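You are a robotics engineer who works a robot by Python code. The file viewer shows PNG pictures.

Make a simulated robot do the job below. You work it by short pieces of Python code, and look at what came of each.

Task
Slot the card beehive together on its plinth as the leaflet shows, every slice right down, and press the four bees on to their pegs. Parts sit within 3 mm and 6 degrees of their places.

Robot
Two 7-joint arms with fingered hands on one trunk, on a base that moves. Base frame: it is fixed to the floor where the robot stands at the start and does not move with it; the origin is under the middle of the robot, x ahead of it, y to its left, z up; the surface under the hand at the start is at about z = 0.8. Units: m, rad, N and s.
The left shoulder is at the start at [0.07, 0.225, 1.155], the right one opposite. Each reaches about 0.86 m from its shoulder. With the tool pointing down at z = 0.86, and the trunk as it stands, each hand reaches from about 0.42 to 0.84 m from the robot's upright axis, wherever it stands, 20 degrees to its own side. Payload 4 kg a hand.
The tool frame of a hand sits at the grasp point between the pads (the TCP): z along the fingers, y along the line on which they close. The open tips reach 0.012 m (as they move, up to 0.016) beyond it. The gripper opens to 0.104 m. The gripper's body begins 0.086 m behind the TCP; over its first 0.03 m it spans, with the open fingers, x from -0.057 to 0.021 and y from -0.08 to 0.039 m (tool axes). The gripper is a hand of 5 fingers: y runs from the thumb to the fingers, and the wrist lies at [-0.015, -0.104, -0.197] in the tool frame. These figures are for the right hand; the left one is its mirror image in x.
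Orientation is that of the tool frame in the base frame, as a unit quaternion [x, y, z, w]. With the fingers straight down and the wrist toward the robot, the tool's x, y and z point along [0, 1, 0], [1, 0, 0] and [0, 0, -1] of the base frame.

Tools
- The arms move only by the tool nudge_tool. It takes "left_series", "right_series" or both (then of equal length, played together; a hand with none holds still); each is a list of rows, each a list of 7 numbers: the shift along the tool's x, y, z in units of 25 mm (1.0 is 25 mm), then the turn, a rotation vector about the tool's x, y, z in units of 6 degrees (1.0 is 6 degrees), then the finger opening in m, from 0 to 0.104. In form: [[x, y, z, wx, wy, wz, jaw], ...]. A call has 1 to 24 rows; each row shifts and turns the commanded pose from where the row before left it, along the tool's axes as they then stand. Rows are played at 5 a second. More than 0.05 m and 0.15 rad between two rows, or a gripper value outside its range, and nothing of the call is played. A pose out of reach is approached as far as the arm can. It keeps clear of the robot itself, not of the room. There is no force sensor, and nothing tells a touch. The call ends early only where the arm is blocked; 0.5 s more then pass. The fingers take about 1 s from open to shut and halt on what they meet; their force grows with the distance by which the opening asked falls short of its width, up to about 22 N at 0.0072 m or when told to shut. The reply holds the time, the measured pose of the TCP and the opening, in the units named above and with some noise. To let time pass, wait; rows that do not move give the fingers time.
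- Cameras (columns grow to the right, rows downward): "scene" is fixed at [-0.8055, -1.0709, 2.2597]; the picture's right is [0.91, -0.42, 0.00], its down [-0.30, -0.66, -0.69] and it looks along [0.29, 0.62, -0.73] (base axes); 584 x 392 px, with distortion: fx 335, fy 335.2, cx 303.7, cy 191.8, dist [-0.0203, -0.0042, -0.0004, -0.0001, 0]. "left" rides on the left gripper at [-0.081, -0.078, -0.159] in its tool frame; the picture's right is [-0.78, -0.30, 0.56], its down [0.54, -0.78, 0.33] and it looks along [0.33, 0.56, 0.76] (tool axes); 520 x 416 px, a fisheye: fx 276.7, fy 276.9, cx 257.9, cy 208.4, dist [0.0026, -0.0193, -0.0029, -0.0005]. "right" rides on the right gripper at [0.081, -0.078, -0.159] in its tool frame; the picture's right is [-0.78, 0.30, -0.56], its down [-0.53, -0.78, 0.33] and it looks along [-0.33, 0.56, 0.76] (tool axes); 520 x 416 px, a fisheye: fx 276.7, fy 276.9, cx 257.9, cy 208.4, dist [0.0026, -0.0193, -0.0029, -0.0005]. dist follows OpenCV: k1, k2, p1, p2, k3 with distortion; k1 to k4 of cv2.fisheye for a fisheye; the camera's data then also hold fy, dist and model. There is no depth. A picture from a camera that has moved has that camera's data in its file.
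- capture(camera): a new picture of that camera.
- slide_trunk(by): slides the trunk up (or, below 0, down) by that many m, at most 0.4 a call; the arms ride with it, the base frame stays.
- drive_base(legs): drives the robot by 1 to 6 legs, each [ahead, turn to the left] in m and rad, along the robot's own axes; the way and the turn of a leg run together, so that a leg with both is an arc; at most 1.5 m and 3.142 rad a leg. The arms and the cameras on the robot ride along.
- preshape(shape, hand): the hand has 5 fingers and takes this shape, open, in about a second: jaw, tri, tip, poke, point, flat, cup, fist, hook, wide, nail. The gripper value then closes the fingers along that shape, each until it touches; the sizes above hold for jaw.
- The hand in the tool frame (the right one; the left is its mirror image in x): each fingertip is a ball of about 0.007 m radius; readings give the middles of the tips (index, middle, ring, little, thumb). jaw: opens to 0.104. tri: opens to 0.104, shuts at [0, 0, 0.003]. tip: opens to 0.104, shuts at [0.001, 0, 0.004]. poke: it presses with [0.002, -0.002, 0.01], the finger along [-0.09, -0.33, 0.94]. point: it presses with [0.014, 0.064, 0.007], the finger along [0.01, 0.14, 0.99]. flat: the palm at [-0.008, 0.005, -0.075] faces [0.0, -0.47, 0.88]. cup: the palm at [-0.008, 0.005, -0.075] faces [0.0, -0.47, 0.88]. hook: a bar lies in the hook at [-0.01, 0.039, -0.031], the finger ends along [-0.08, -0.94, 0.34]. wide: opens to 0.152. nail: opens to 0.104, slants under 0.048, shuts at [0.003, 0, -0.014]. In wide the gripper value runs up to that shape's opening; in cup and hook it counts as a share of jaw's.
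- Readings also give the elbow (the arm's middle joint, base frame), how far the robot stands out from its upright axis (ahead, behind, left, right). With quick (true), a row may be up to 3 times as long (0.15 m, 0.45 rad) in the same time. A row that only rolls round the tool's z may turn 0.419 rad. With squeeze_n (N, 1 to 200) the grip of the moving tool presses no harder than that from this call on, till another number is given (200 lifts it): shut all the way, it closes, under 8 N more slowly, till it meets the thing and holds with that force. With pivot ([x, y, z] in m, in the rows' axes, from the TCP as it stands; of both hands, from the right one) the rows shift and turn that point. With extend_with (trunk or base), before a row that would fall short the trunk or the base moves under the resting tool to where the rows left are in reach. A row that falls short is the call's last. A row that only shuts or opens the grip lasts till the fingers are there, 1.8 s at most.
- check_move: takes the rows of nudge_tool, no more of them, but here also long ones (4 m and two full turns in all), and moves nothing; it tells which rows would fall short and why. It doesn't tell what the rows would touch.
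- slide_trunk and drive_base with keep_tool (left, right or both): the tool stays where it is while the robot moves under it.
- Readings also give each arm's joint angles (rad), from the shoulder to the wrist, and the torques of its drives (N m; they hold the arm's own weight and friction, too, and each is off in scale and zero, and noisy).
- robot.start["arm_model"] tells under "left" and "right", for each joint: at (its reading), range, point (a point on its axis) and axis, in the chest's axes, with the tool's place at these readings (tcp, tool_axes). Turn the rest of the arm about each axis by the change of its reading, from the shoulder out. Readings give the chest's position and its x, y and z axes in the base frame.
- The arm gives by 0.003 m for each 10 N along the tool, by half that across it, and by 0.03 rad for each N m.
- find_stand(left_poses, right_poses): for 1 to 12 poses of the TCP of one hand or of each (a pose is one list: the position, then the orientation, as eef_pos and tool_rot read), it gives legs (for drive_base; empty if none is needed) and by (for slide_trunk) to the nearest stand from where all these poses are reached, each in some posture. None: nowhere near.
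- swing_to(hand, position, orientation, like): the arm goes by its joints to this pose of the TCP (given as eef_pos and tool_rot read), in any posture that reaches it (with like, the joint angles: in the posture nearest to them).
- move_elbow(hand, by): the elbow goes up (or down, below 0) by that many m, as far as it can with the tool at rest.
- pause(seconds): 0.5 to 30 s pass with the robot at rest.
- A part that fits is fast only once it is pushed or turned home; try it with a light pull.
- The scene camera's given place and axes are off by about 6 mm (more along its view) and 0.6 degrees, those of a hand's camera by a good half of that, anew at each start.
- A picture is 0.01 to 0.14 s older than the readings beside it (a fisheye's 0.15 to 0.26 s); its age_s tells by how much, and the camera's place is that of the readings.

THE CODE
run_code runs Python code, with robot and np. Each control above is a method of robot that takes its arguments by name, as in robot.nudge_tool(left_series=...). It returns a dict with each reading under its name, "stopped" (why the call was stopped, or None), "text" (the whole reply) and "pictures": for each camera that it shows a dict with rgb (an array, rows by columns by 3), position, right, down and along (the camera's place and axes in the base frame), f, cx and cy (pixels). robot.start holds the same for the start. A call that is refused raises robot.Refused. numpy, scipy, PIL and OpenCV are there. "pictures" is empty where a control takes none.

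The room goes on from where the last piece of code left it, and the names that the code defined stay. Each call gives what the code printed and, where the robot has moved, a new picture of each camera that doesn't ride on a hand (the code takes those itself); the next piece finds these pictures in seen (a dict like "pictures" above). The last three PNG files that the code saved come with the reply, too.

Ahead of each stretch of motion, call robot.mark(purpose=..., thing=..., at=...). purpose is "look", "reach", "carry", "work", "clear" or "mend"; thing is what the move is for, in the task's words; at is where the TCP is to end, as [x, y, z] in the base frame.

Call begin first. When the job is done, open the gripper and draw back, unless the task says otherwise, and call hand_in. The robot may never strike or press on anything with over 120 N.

Request:
begin()

```text
The code runs in /workdir/runs/start0.
time_s: 0.0
left_eef_pos: [0.5924, -0.0797, 1.1399]
left_tool_rot: [0.707, 0.707, 0.0, 0.001]
left_finger_gap: 0.1035
left_shape: jaw
left_fingertips: [[-0.0062, 0.0571, 0.0031], [0.0103, 0.0592, 0.0035], [0.0277, 0.0598, -0.0002], [0.043, 0.0576, -0.0189], [0.0004, -0.0588, 0.0029]]
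left_joint angles: [1.403, -0.257, -0.63, 1.267, 0.286, -2.009, 0.754]
left_joint torques: [16.77, -0.24, 3.2, 3.2, -0.66, 0.82, 0.0]
left_elbow: [0.3838, 0.1319, 1.1181]
right_eef_pos: [0.3358, -0.3931, 1.0537]
right_tool_rot: [0.707, 0.707, 0.0, 0.0]
right_finger_gap: 0.1039
right_shape: jaw
right_fingertips: [[0.0063, 0.0583, 0.0033], [-0.011, 0.0592, 0.0039], [-0.0278, 0.0591, 0.0002], [-0.0431, 0.0567, -0.0188], [0.001, -0.0591, 0.0018]]
right_joint angles: [-0.141, 1.094, 0.909, 2.426, 1.396, -1.859, 0.469]
right_joint torques: [3.87, 11.11, 4.18, -0.86, -0.38, 0.85, 0.1]
right_elbow: [0.0629, -0.5239, 1.0169]
trunk travel left (down, up): [-0.65, 0.29]
robot x, y, heading: [0.0007, -0.0025, 0.0]
stands out: [0.668, 0.27, 0.308, 0.6]
chest position: [0.0004, -0.0005, 1.1545]
chest axes: [[1.0, 0.0, -0.0002], [0.0, 1.0, 0.0002], [0.0002, -0.0002, 1.0]]
at 0 s; pictures: scene
```

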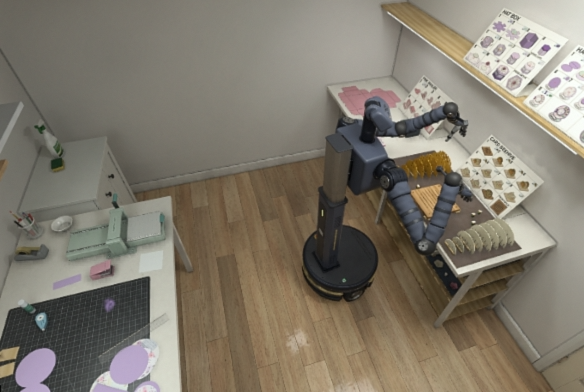

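```python
from PIL import Image
import numpy as np, json
print(robot.start.keys())
print(json.dumps(robot.start['arm_model'], default=lambda o: o.tolist() if hasattr(o,'tolist') else str(o)))
P={}
for c in ['scene','left','right']:
    r=robot.capture(camera=c)
    p=r['pictures'][c]
    P[c]=p
    print({k:v for k,v in p.items() if k!='rgb'})
    im=Image.fromarray(p['rgb'])
    if c=='scene':
        im=im.crop((330,60,584,320)).resize((254*4,260*4),Image.LANCZOS)
    else:
        im=im.resize((1040,832),Image.LANCZOS)
    im.save(f'{c}0.png')
print(r['text'])
```

```text
dict_keys(['stopped', 'text', 'time_s', 'left_eef_pos', 'left_tool_rot', 'left_finger_gap', 'left_shape', 'left_fingertips', 'left_joint angles', 'left_joint torques', 'left_elbow', 'right_eef_pos', 'right_tool_rot', 'right_finger_gap', 'right_shape', 'right_fingertips', 'right_joint angles', 'right_joint torques', 'right_elbow', 'trunk travel left (down, up)', 'robot x, y, heading', 'stands out', 'chest position', 'chest axes', 'pictures', 'arm_model'])
{"left": {"at": [1.40255, -0.25674, -0.63041, 1.26763, 0.28588, -2.0087, 0.75416], "range": [[-1.15192, 2.96706], [-0.40143, 2.56563], [-2.56563, 2.56563], [0.03491, 2.51327], [-2.86234, 2.86234], [-2.00713, 2.00713], [-3.00197, 3.00197]], "point": [[0.0698, 0.1553, 0.0], [0.0698, 0.2253, 0.0], [0.1642, 0.2001, -0.016], [0.3843, 0.13, -0.0369], [0.4296, 0.0671, 0.0281], [0.4871, -0.0636, 0.1832], [0.5202, -0.0635, 0.1392]], "axis": [[0.0, -1.0, 0.0002], [0.1673, 0.0002, 0.9859], [-0.9536, 0.254, 0.1618], [-0.3009, -0.7814, -0.5467], [-0.2729, 0.6199, -0.7357], [-0.5463, -0.7293, -0.4119], [-0.6014, -0.0007, 0.7989]], "slides": [false, false, false, false, false, false, false], "tcp": [0.5915, -0.0784, -0.0141], "tool_axes": [[-0.0009, 1.0, 0.0001],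 [1.0, 0.0009, -0.0005], [-0.0005, 0.0001, -1.0]]}, "right": {"at": [-0.14207, 1.09415, 0.90967, 2.42618, 1.39539, -1.85808, 0.46862], "range": [[-1.15192, 2.96706], [-0.40143, 2.56563], [-2.56563, 2.56563], [0.03491, 2.51327], [-2.86234, 2.86234], [-2.00713, 2.00713], [-3.00197, 3.00197]], "point": [[0.0698, -0.1547, 0.0001], [0.0698, -0.2247, 0.0001], [0.0634, -0.3127, -0.0448], [0.0625, -0.5252, -0.1375], [0.1232, -0.4994, -0.0608], [0.2313, -0.408, 0.0954], [0.2644, -0.408, 0.0515]], "axis": [[0.0, -1.0, 0.0002], [-0.9899, 0.0, 0.1415], [-0.0649, -0.8887, -0.454], [-0.7042, -0.2815, 0.6518], [0.5127, 0.4333, 0.7412], [0.3607, -0.8921, 0.2721], [0.6019, -0.0002, -0.7986]], "slides": [false, false, false, false, false, false, false], "tcp": [0.3358, -0.3931, -0.1018], "tool_axes": [[0.0, 1.0, -0.0002], [1.0, 0.0, 0.0001], [0.0001, -0.0002, -1.0]]}}
{'position': array([-0.8055, -1.0709,  2.2597]), 'right': array([ 0.9084, -0.4181,  0.    ]), 'down': array([-0.3037, -0.6598, -0.6874]), 'along': array([ 0.2874,  0.6244, -0.7263]), 'f': 335.0, 'cx': 303.7, 'cy': 191.8, 'fy': 335.2, 'dist': array([-0.0203, -0.0042, -0.0004, -0.0001,  0.    ]), 'model': 'radial', 'age_s': 0.045}
{'position': array([ 0.5133, -0.1606,  1.2982]), 'right': array([-0.2954, -0.7758, -0.5576]), 'down': array([-0.7776,  0.5343, -0.3315]), 'along': array([ 0.5551,  0.3357, -0.7611]), 'f': 276.7, 'cx': 257.9, 'cy': 208.4, 'fy': 276.9, 'dist': array([ 0.0026, -0.0193, -0.0029, -0.0005]), 'model': 'fisheye', 'age_s': 0.167}
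{'position': array([ 0.2571, -0.3129,  1.2106]), 'right': array([ 0.2969, -0.7761,  0.5564]), 'down': array([-0.7761, -0.5355, -0.3329]), 'along': array([ 0.5563, -0.3329, -0.7613]), 'f': 276.7, 'cx': 257.9, 'cy': 208.4, 'fy': 276.9, 'dist': array([ 0.0026, -0.0193, -0.0029, -0.0005]), 'model': 'fisheye', 'age_s': 0.21}
taken
at 0 s; pictures: scene0.png, left0.png, right0.png
```

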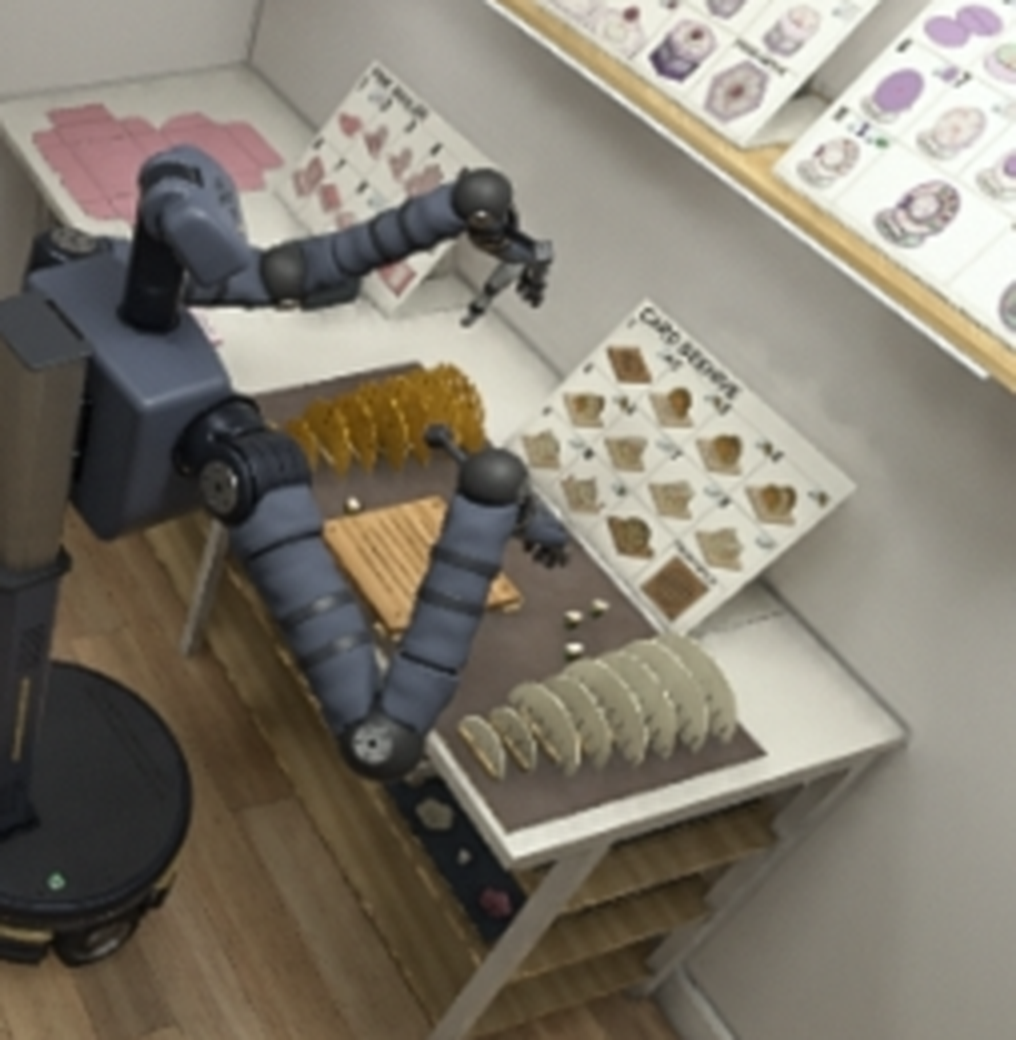

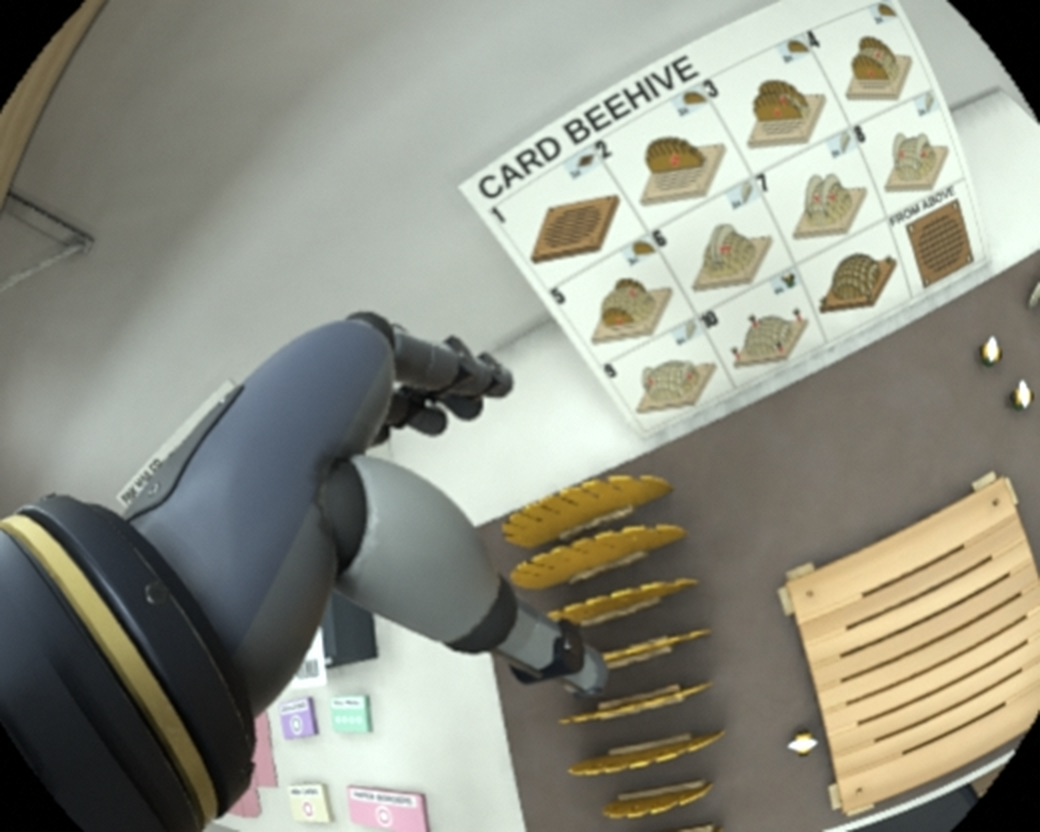

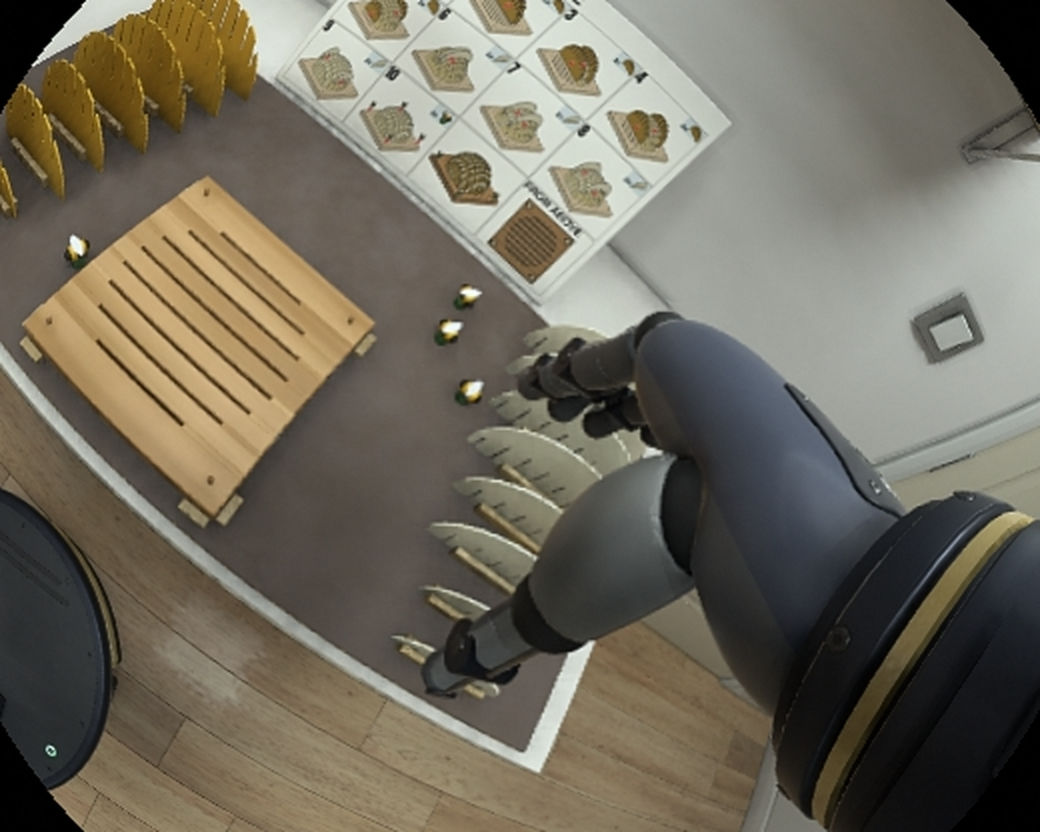

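```python
import cv2
from scipy.spatial.transform import Rotation as Rot
def proj(p,X):
    X=np.asarray(X,float); d=X-np.asarray(p['position'])
    x=d@np.asarray(p['right']); y=d@np.asarray(p['down']); z=d@np.asarray(p['along'])
    k=p['dist']
    if p['model']=='fisheye':
        r=np.hypot(x,y); th=np.arctan2(r,z)
        td=th*(1+k[0]*th**2+k[1]*th**4+k[2]*th**6+k[3]*th**8)
        s=td/np.maximum(r,1e-12)
        return np.stack([p['cx']+p['f']*x*s,p['cy']+p['fy']*y*s],-1)
    a=x/z;b=y/z;r2=a*a+b*b
    m=1+k[0]*r2+k[1]*r2**2+k[4]*r2**3
    a2=a*m+2*k[2]*a*b+k[3]*(r2+2*a*a); b2=b*m+k[2]*(r2+2*b*b)+2*k[3]*a*b
    return np.stack([p['cx']+p['f']*a2,p['cy']+p['fy']*b2],-1)
def ray(p,uv):
    uv=np.asarray(uv,float)
    a=(uv[...,0]-p['cx'])/p['f']; b=(uv[...,1]-p['cy'])/p['fy']; k=p['dist']
    if p['model']=='fisheye':
        td=np.hypot(a,b); th=td.copy()
        for _ in range(20):
            f=th*(1+k[0]*th**2+k[1]*th**4+k[2]*th**6+k[3]*th**8)-td
            th=th-f/(1+3*k[0]*th**2+5*k[1]*th**4+7*k[2]*th**6+9*k[3]*th**8)
        s=np.sin(th)/np.maximum(td,1e-12)
        v=np.stack([a*s,b*s,np.cos(th)],-1)
    else:
        x=a.copy();y=b.copy()
        for _ in range(20):
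            r2=x*x+y*y;m=1+k[0]*r2+k[1]*r2**2
            x=(a-2*k[2]*x*y-k[3]*(r2+2*x*x))/m; y=(b-k[2]*(r2+2*y*y)-2*k[3]*x*y)/m
        v=np.stack([x,y,np.ones_like(x)],-1); v/=np.linalg.norm(v,axis=-1,keepdims=True)
    M=np.stack([p['right'],p['down'],p['along']])
    return v@M
def hit(p,uv,z):
    d=ray(p,uv); o=np.asarray(p['position'])
    t=(z-o[2])/d[...,2]
    return o+d*t[...,None]
def tri(obs):
    A=np.zeros((3,3));b=np.zeros(3)
    for p,uv in obs:
        d=ray(p,uv);M=np.eye(3)-np.outer(d,d);A+=M;b+=M@np.asarray(p['position'])
    X=np.linalg.solve(A,b)
    return X,[np.round(proj(p,X)-np.asarray(uv),2) for p,uv in obs]
def plane_view(p,o,eu,ev,w,h,res):
    # image with pixel (i,j) at o+eu*i*res+ev*j*res
    I,J=np.meshgrid(np.arange(int(w/res)),np.arange(int(h/res)))
    X=np.asarray(o)+I[...,None]*res*np.asarray(eu)+J[...,None]*res*np.asarray(ev)
    uv=proj(p,X).astype(np.float32)
    return cv2.remap(p['rgb'],uv[...,0],uv[...,1],cv2.INTER_CUBIC)
def ortho(p,z,x0,x1,y0,y1,res=0.0006,grid=0.05):
    im=plane_view(p,[x1,y1,z],[0,-1,0],[-1,0,0],y1-y0,x1-x0,res).copy()
    if grid:
        for x in np.arange(np.ceil(x0/grid)*grid,x1,grid):
            j=int(round((x1-x)/res)); cv2.line(im,(0,j),(12,j),(255,0,0),1); cv2.putText(im,f'{x:.2f}',(14,j+4),0,0.4,(255,0,0),1)
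        for y in np.arange(np.ceil(y0/grid)*grid,y1,grid):
            i=int(round((y1-y)/res)); cv2.line(im,(i,0),(i,12),(255,0,0),1); cv2.putText(im,f'{y:.2f}',(i-15,24),0,0.4,(255,0,0),1)
    return im
def save(im,n): Image.fromarray(im).save(n)
def crop(p,u0,v0,u1,v1,s=4):
    return cv2.resize(p['rgb'][v0:v1,u0:u1],None,fx=s,fy=s,interpolation=cv2.INTER_CUBIC)
L,Rr=P['left'],P['right']
for nm,a,b in [('peg FL',(809,594),(207,193)),('peg FR',(995,503),(351,322)),('peg NL',(858,791),(48,322)),('leaf BL',(645,436),(277,78)),('leaf BR',(988,262),(539,303)),('bee',(803,743),(77,250)),('bee2',(990,350),(468,295))]:
    print(nm,tri([(L,np.array(a)/2-0.25),(Rr,np.array(b)/2-0.25)]))
save(crop(L,220,0,510,230,5),'a.png')
save(ortho(Rr,0.80,0.2,0.8,-0.7,0.25,0.0008),'b.png')
save(ortho(L,0.80,0.2,0.8,-0.7,0.25,0.0008),'c.png')
```

```text
peg FL (array([ 0.54695244, -0.13689474,  0.82737591]), [array([-0.38,  0.58]), array([0.55, 0.12])])
peg FR (array([ 0.52150892, -0.31192229,  0.82810759]), [array([-0.33,  0.66]), array([0.67, 0.03])])
peg NL (array([ 0.371162  , -0.11144309,  0.82600832]), [array([-0.37,  0.47]), array([0.51, 0.14])])
leaf BL (array([ 0.76310952, -0.0633125 ,  0.80054413]), [array([-1.01,  1.87]), array([1.72, 0.26])])
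leaf BR (array([ 0.70300314, -0.46874887,  0.80515609]), [array([-0.36,  1.12]), array([ 1.08, -0.06])])
bee (array([ 0.43372729, -0.08288524,  0.82091527]), [array([-0.33,  0.41]), array([0.42, 0.14])])
bee2 (array([ 0.6284775 , -0.39050548,  0.82512596]), [array([-0.58,  1.45]), array([ 1.43, -0.01])])
at 0 s; pictures: a.png, b.png, c.png
```

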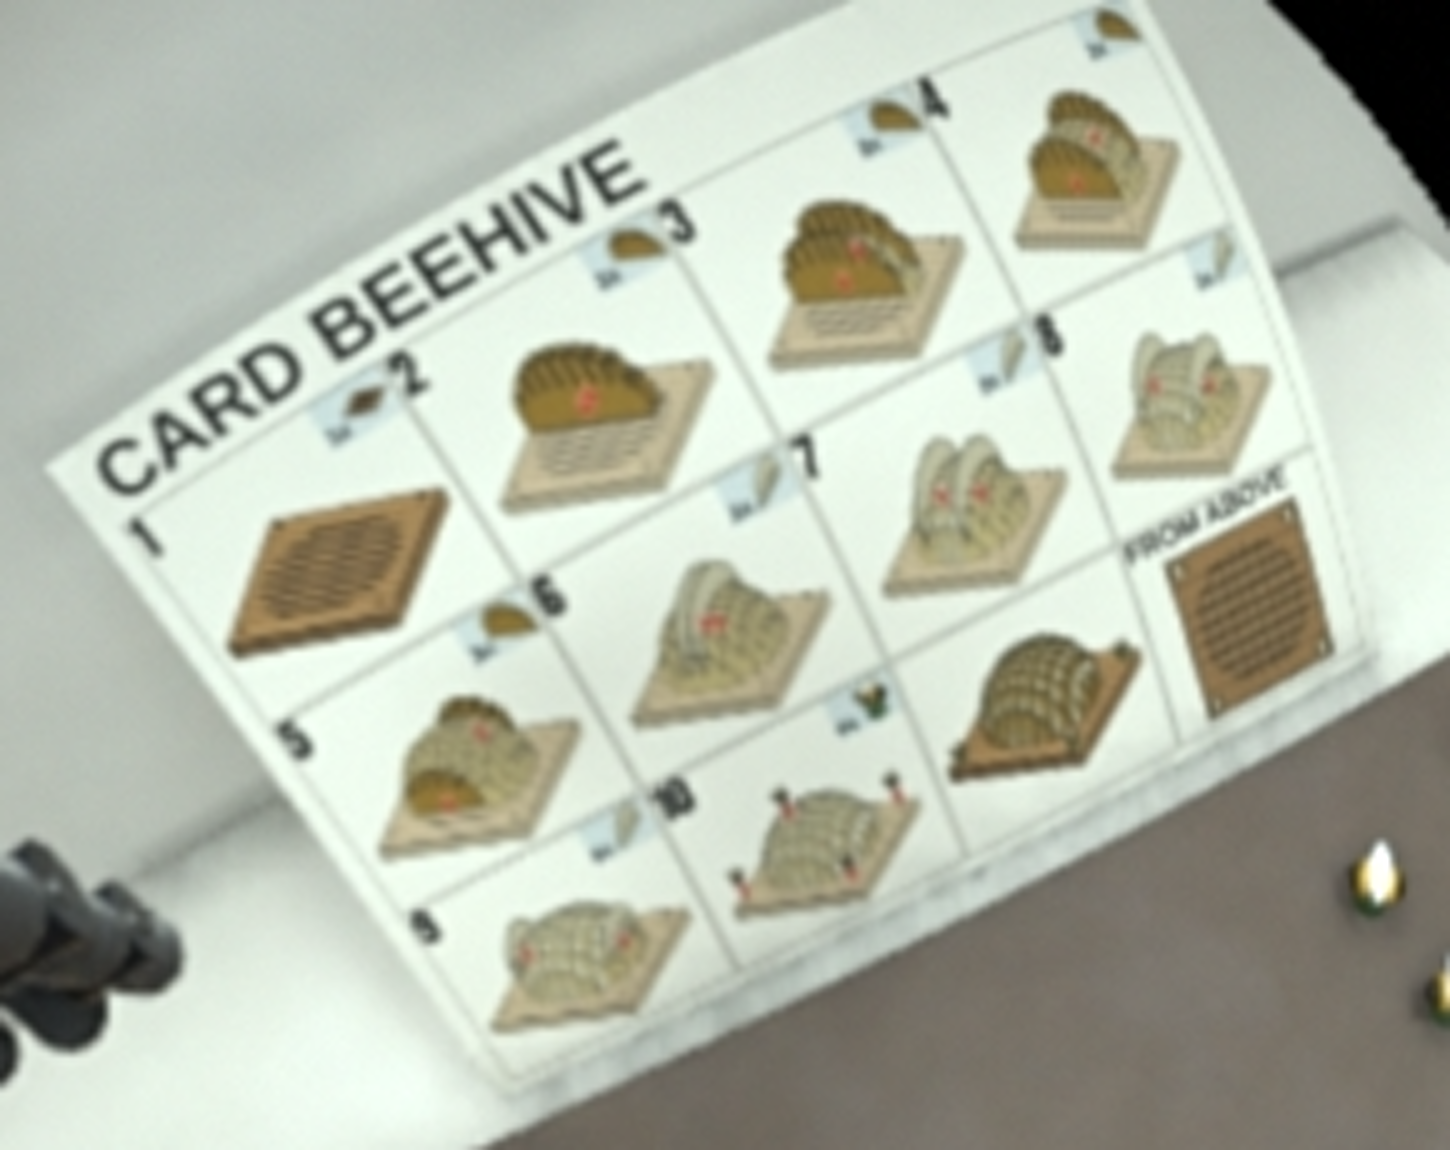

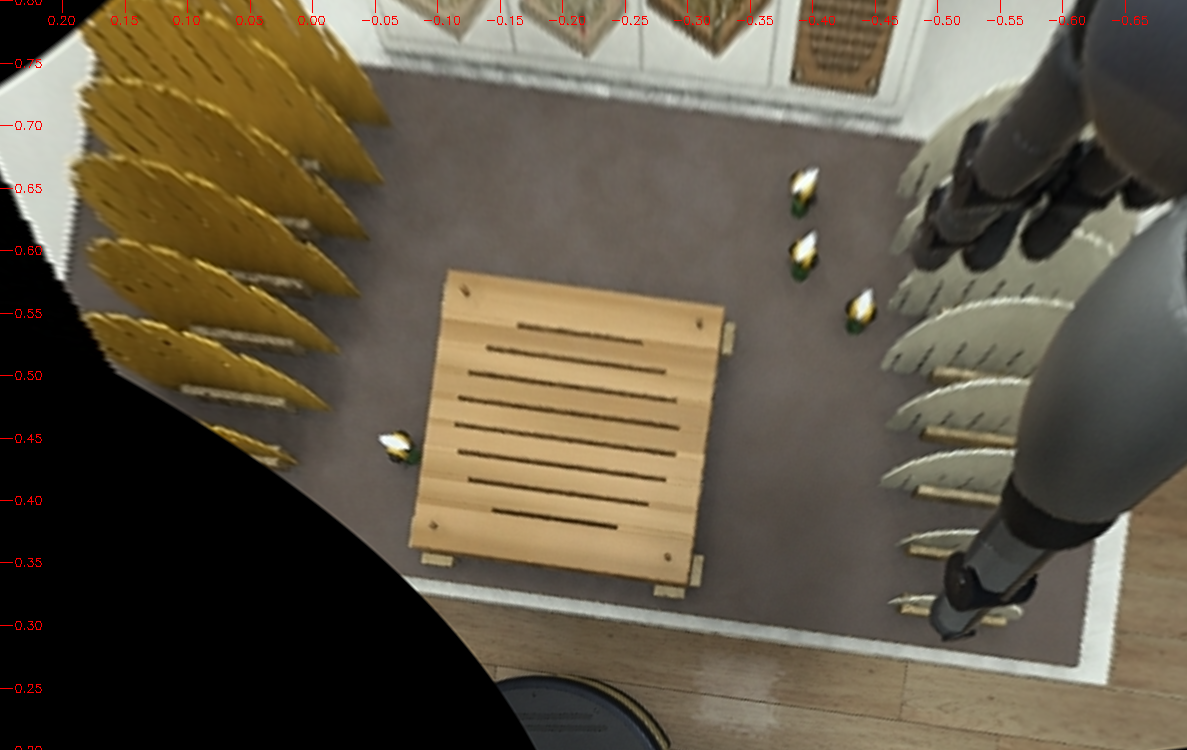

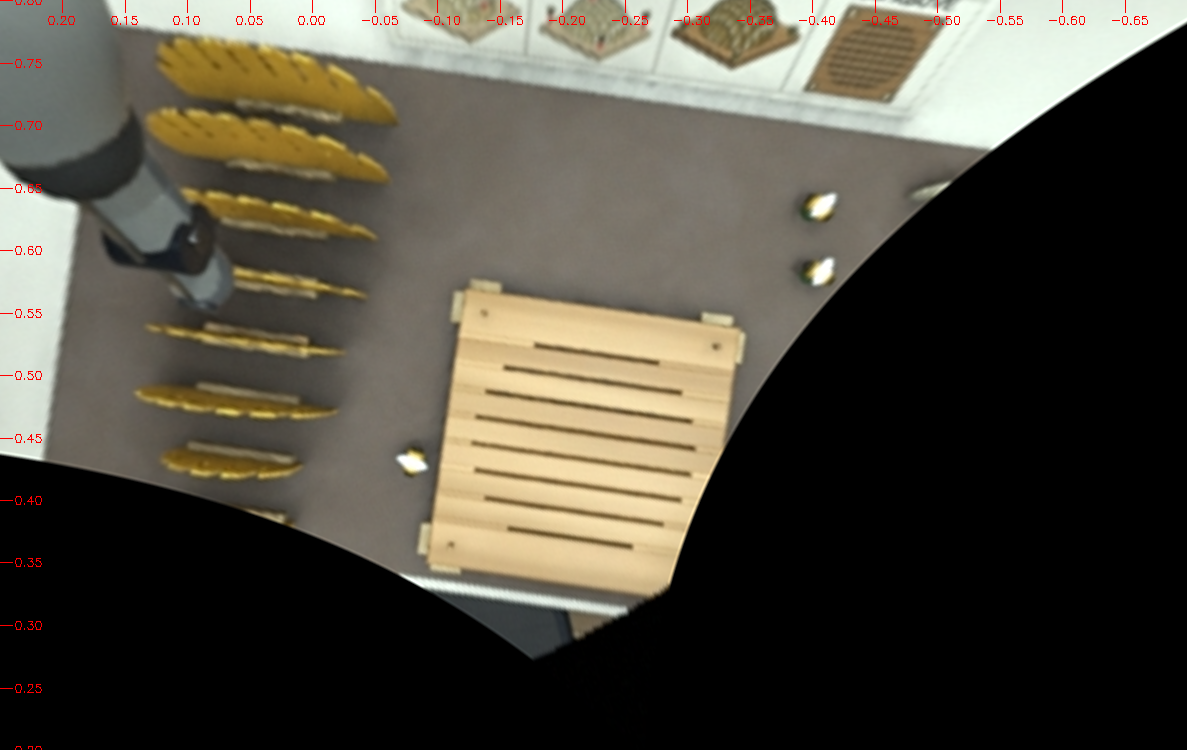

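```python
def cap(c,n=4):
    ps=[];rs=[]
    for i in range(n):
        r=robot.capture(camera=c); ps.append(r['pictures'][c]); rs.append(r)
    p=dict(ps[-1])
    p['f32']=np.mean([q['rgb'].astype(np.float32) for q in ps],0)
    p['rgb']=np.clip(p['f32']+0.5,0,255).astype(np.uint8)
    for k in ['position','right','down','along']:
        p[k]=np.mean([q[k] for q in ps],0)
    p['poss']=np.array([q['position'] for q in ps])
    p['r']=rs[-1]
    return p
L0=cap('left',8);R0=cap('right',8)
print(L0['poss'],R0['poss'],L0['r']['time_s'],R0['r']['time_s'],L0['r'].keys())
# leaflet plane
BL=np.array([0.763,-0.0633,0.8005]);BR=np.array([0.703,-0.4687,0.805])
TL,e=tri([(L0,np.array([460,186])/2)]*1+[(P['scene'],np.array([330+645/4,60+299/4]))]);print(TL,e)
eu=(BR-BL);eu[2]=0;eu/=np.linalg.norm(eu)
up=TL-BL;up-=eu*(up@eu);H=np.linalg.norm(up);up/=H;print(H,up)
save(plane_view(L0,BL+up*(H+0.01)-eu*0.01,eu,-up,0.45,H+0.02,0.00033),'a.png')
save(plane_view(R0,BL+up*(H+0.01)-eu*0.01,eu,-up,0.45,H+0.02,0.00033),'b.png')
save(crop(R0,0,0,290,290,4),'c.png')
```

```text
Traceback (most recent call last):
  File "code3", line 15, in <module>
    print(L0['poss'],R0['poss'],L0['r']['time_s'],R0['r']['time_s'],L0['r'].keys())
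                                ~~~~~~~^^^^^^^^^^
KeyError: 'time_s'
at 0 s; pictures: none, as the robot has not moved
```

```python
print(L0['poss'],R0['poss'],L0['r'].keys())
BL=np.array([0.763,-0.0633,0.8005]);BR=np.array([0.703,-0.4687,0.805])
TL,e=tri([(L0,np.array([460,186])/2)]*1+[(P['scene'],np.array([330+645/4,60+299/4]))]);print(TL,e)
eu=(BR-BL);eu[2]=0;eu/=np.linalg.norm(eu)
up=TL-BL;up-=eu*(up@eu);H=np.linalg.norm(up);up/=H;print(H,up)
save(plane_view(L0,BL+up*(H+0.01)-eu*0.01,eu,-up,0.45,H+0.02,0.00033),'a.png')
save(plane_view(R0,BL+up*(H+0.01)-eu*0.01,eu,-up,0.45,H+0.02,0.00033),'b.png')
save(crop(R0,0,0,290,290,4),'c.png')
```

```text
[[ 0.5133 -0.1606  1.2982]
 [ 0.5133 -0.1606  1.2982]
 [ 0.5133 -0.1606  1.2982]
 [ 0.5133 -0.1606  1.2982]
 [ 0.5133 -0.1606  1.2982]
 [ 0.5133 -0.1606  1.2982]
 [ 0.5133 -0.1606  1.2982]
 [ 0.5133 -0.1606  1.2982]] [[ 0.2571 -0.3129  1.2106]
 [ 0.2571 -0.3129  1.2106]
 [ 0.2571 -0.3129  1.2106]
 [ 0.2571 -0.3129  1.2106]
 [ 0.2571 -0.3129  1.2106]
 [ 0.2571 -0.3129  1.2106]
 [ 0.2571 -0.3129  1.2106]
 [ 0.2571 -0.3129  1.2106]] dict_keys(['stopped', 'text', 'taken', 'pictures'])
[ 0.84997905 -0.09642076  1.08796582] [array([5.23, 3.6 ]), array([ 0.78, -1.49])]
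0.3014925503308278 [ 0.29822136 -0.04413735  0.9534757 ]
at 0 s; pictures: a.png, b.png, c.png
```

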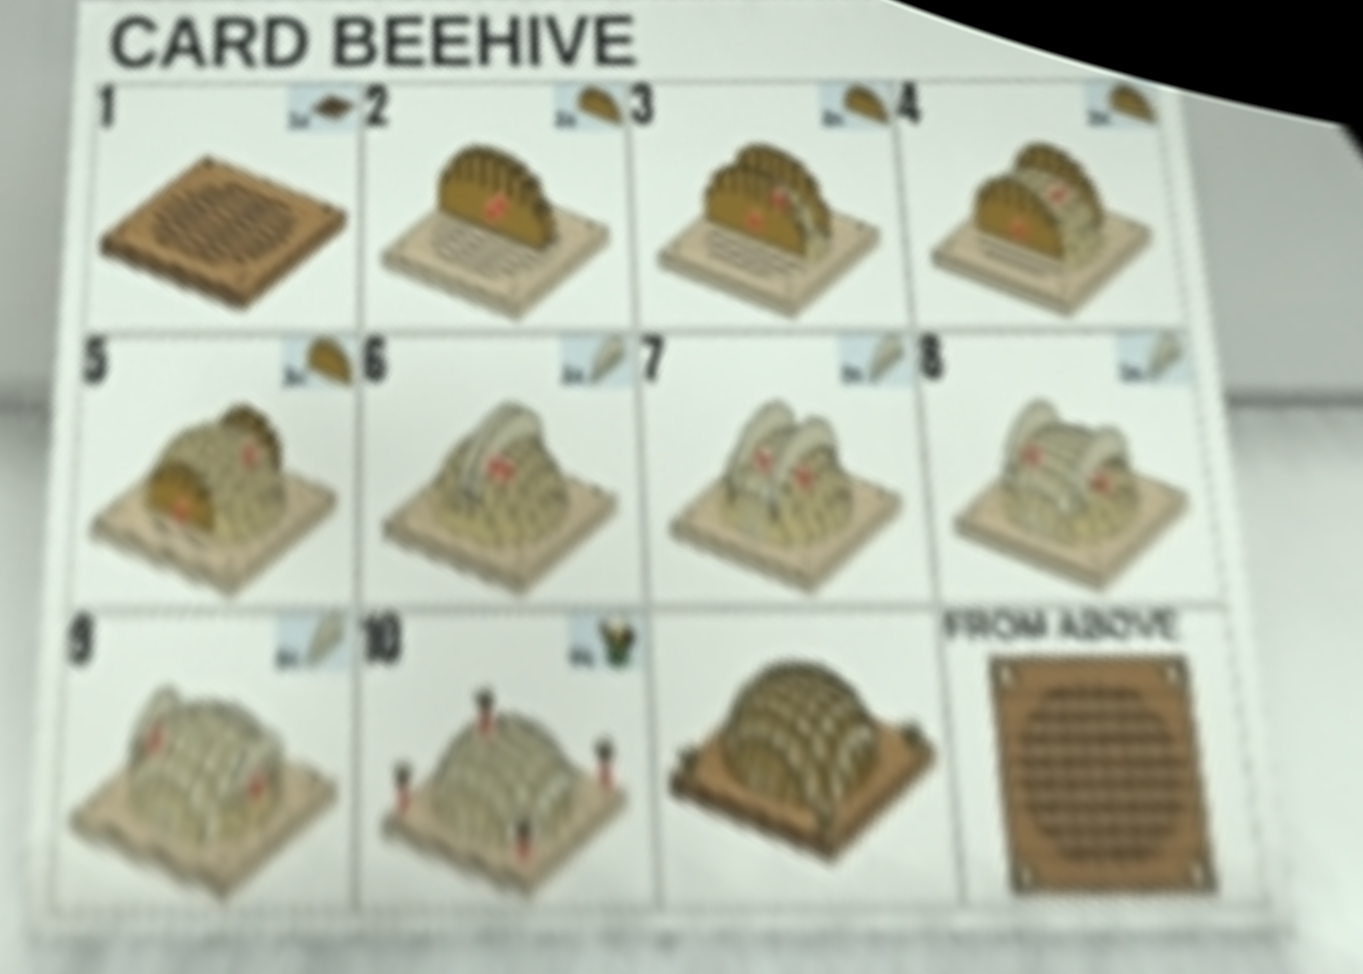

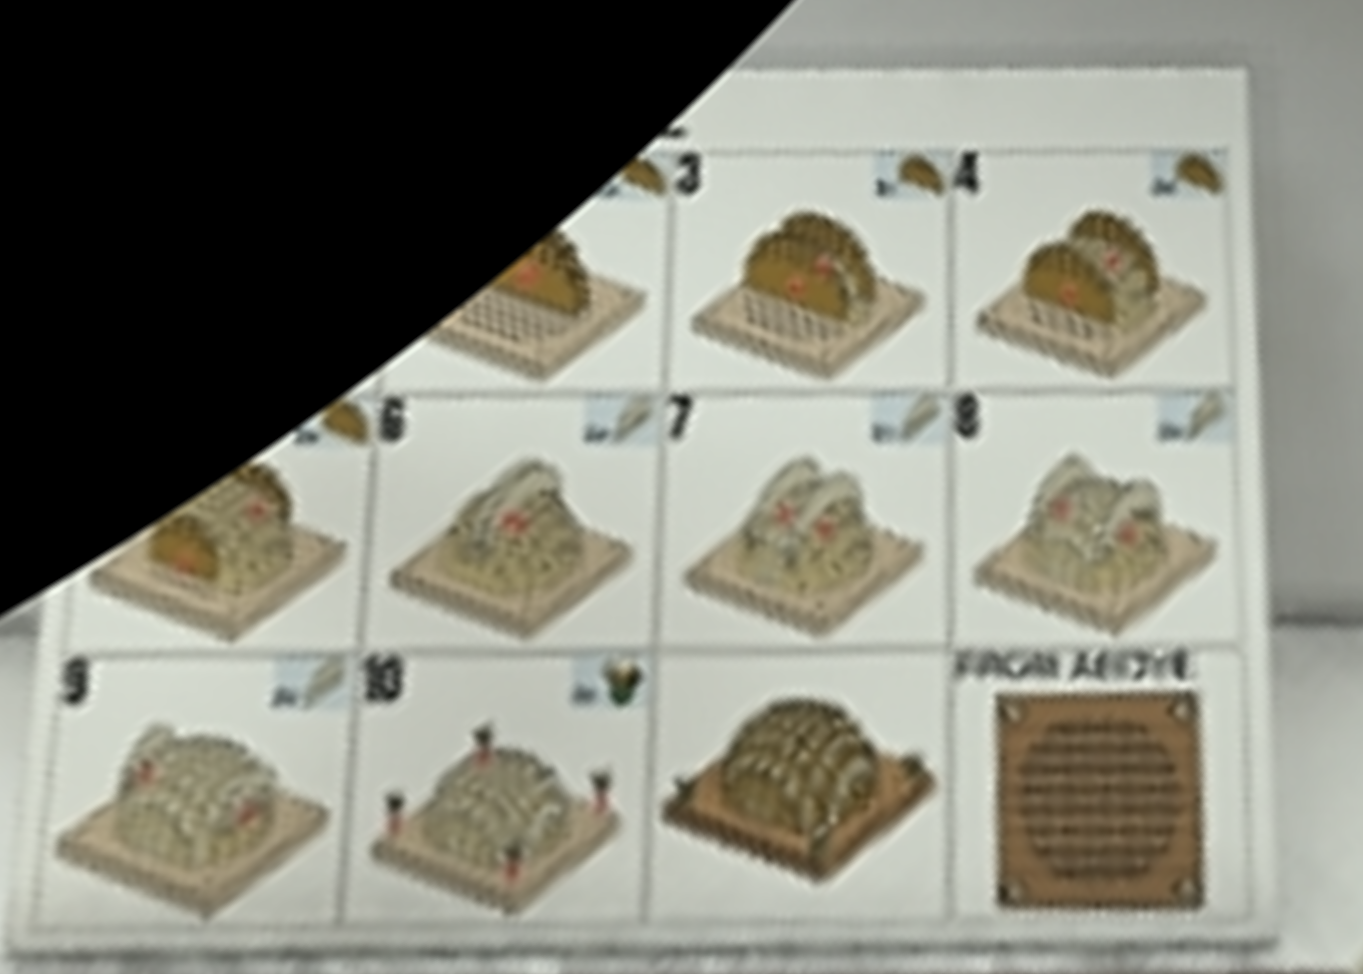

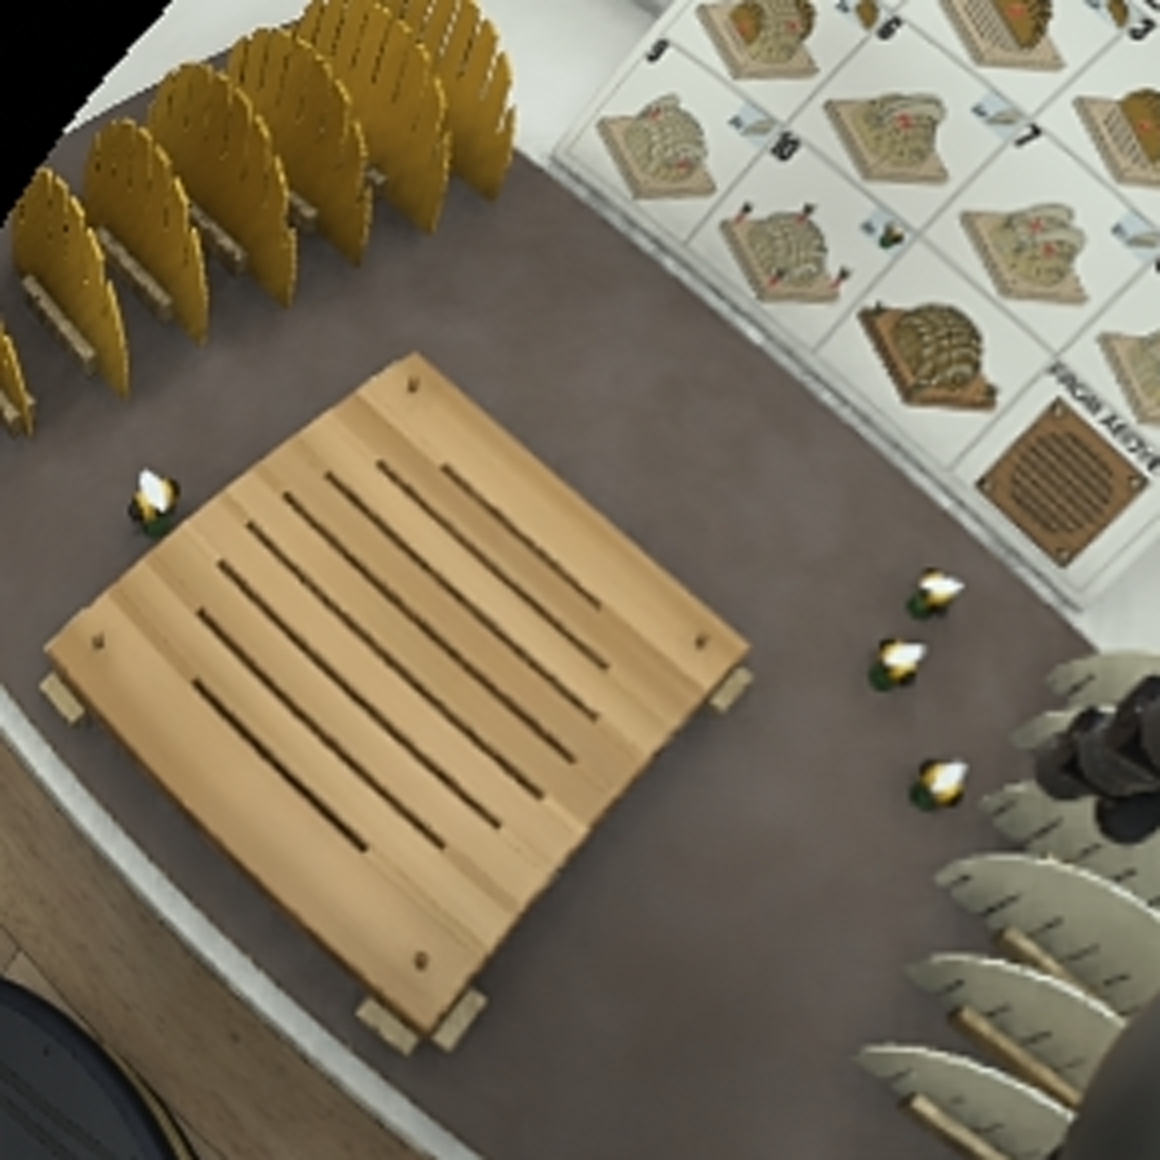

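```python
save(ortho(L0,0.82,0.32,0.60,-0.36,-0.06,0.00025),'a.png')
save(ortho(R0,0.82,0.32,0.60,-0.36,-0.06,0.00025),'b.png')
save(crop(L0,230,220,430,416,6),'c.png')
```

```text
at 0 s; pictures: a.png, b.png, c.png
```

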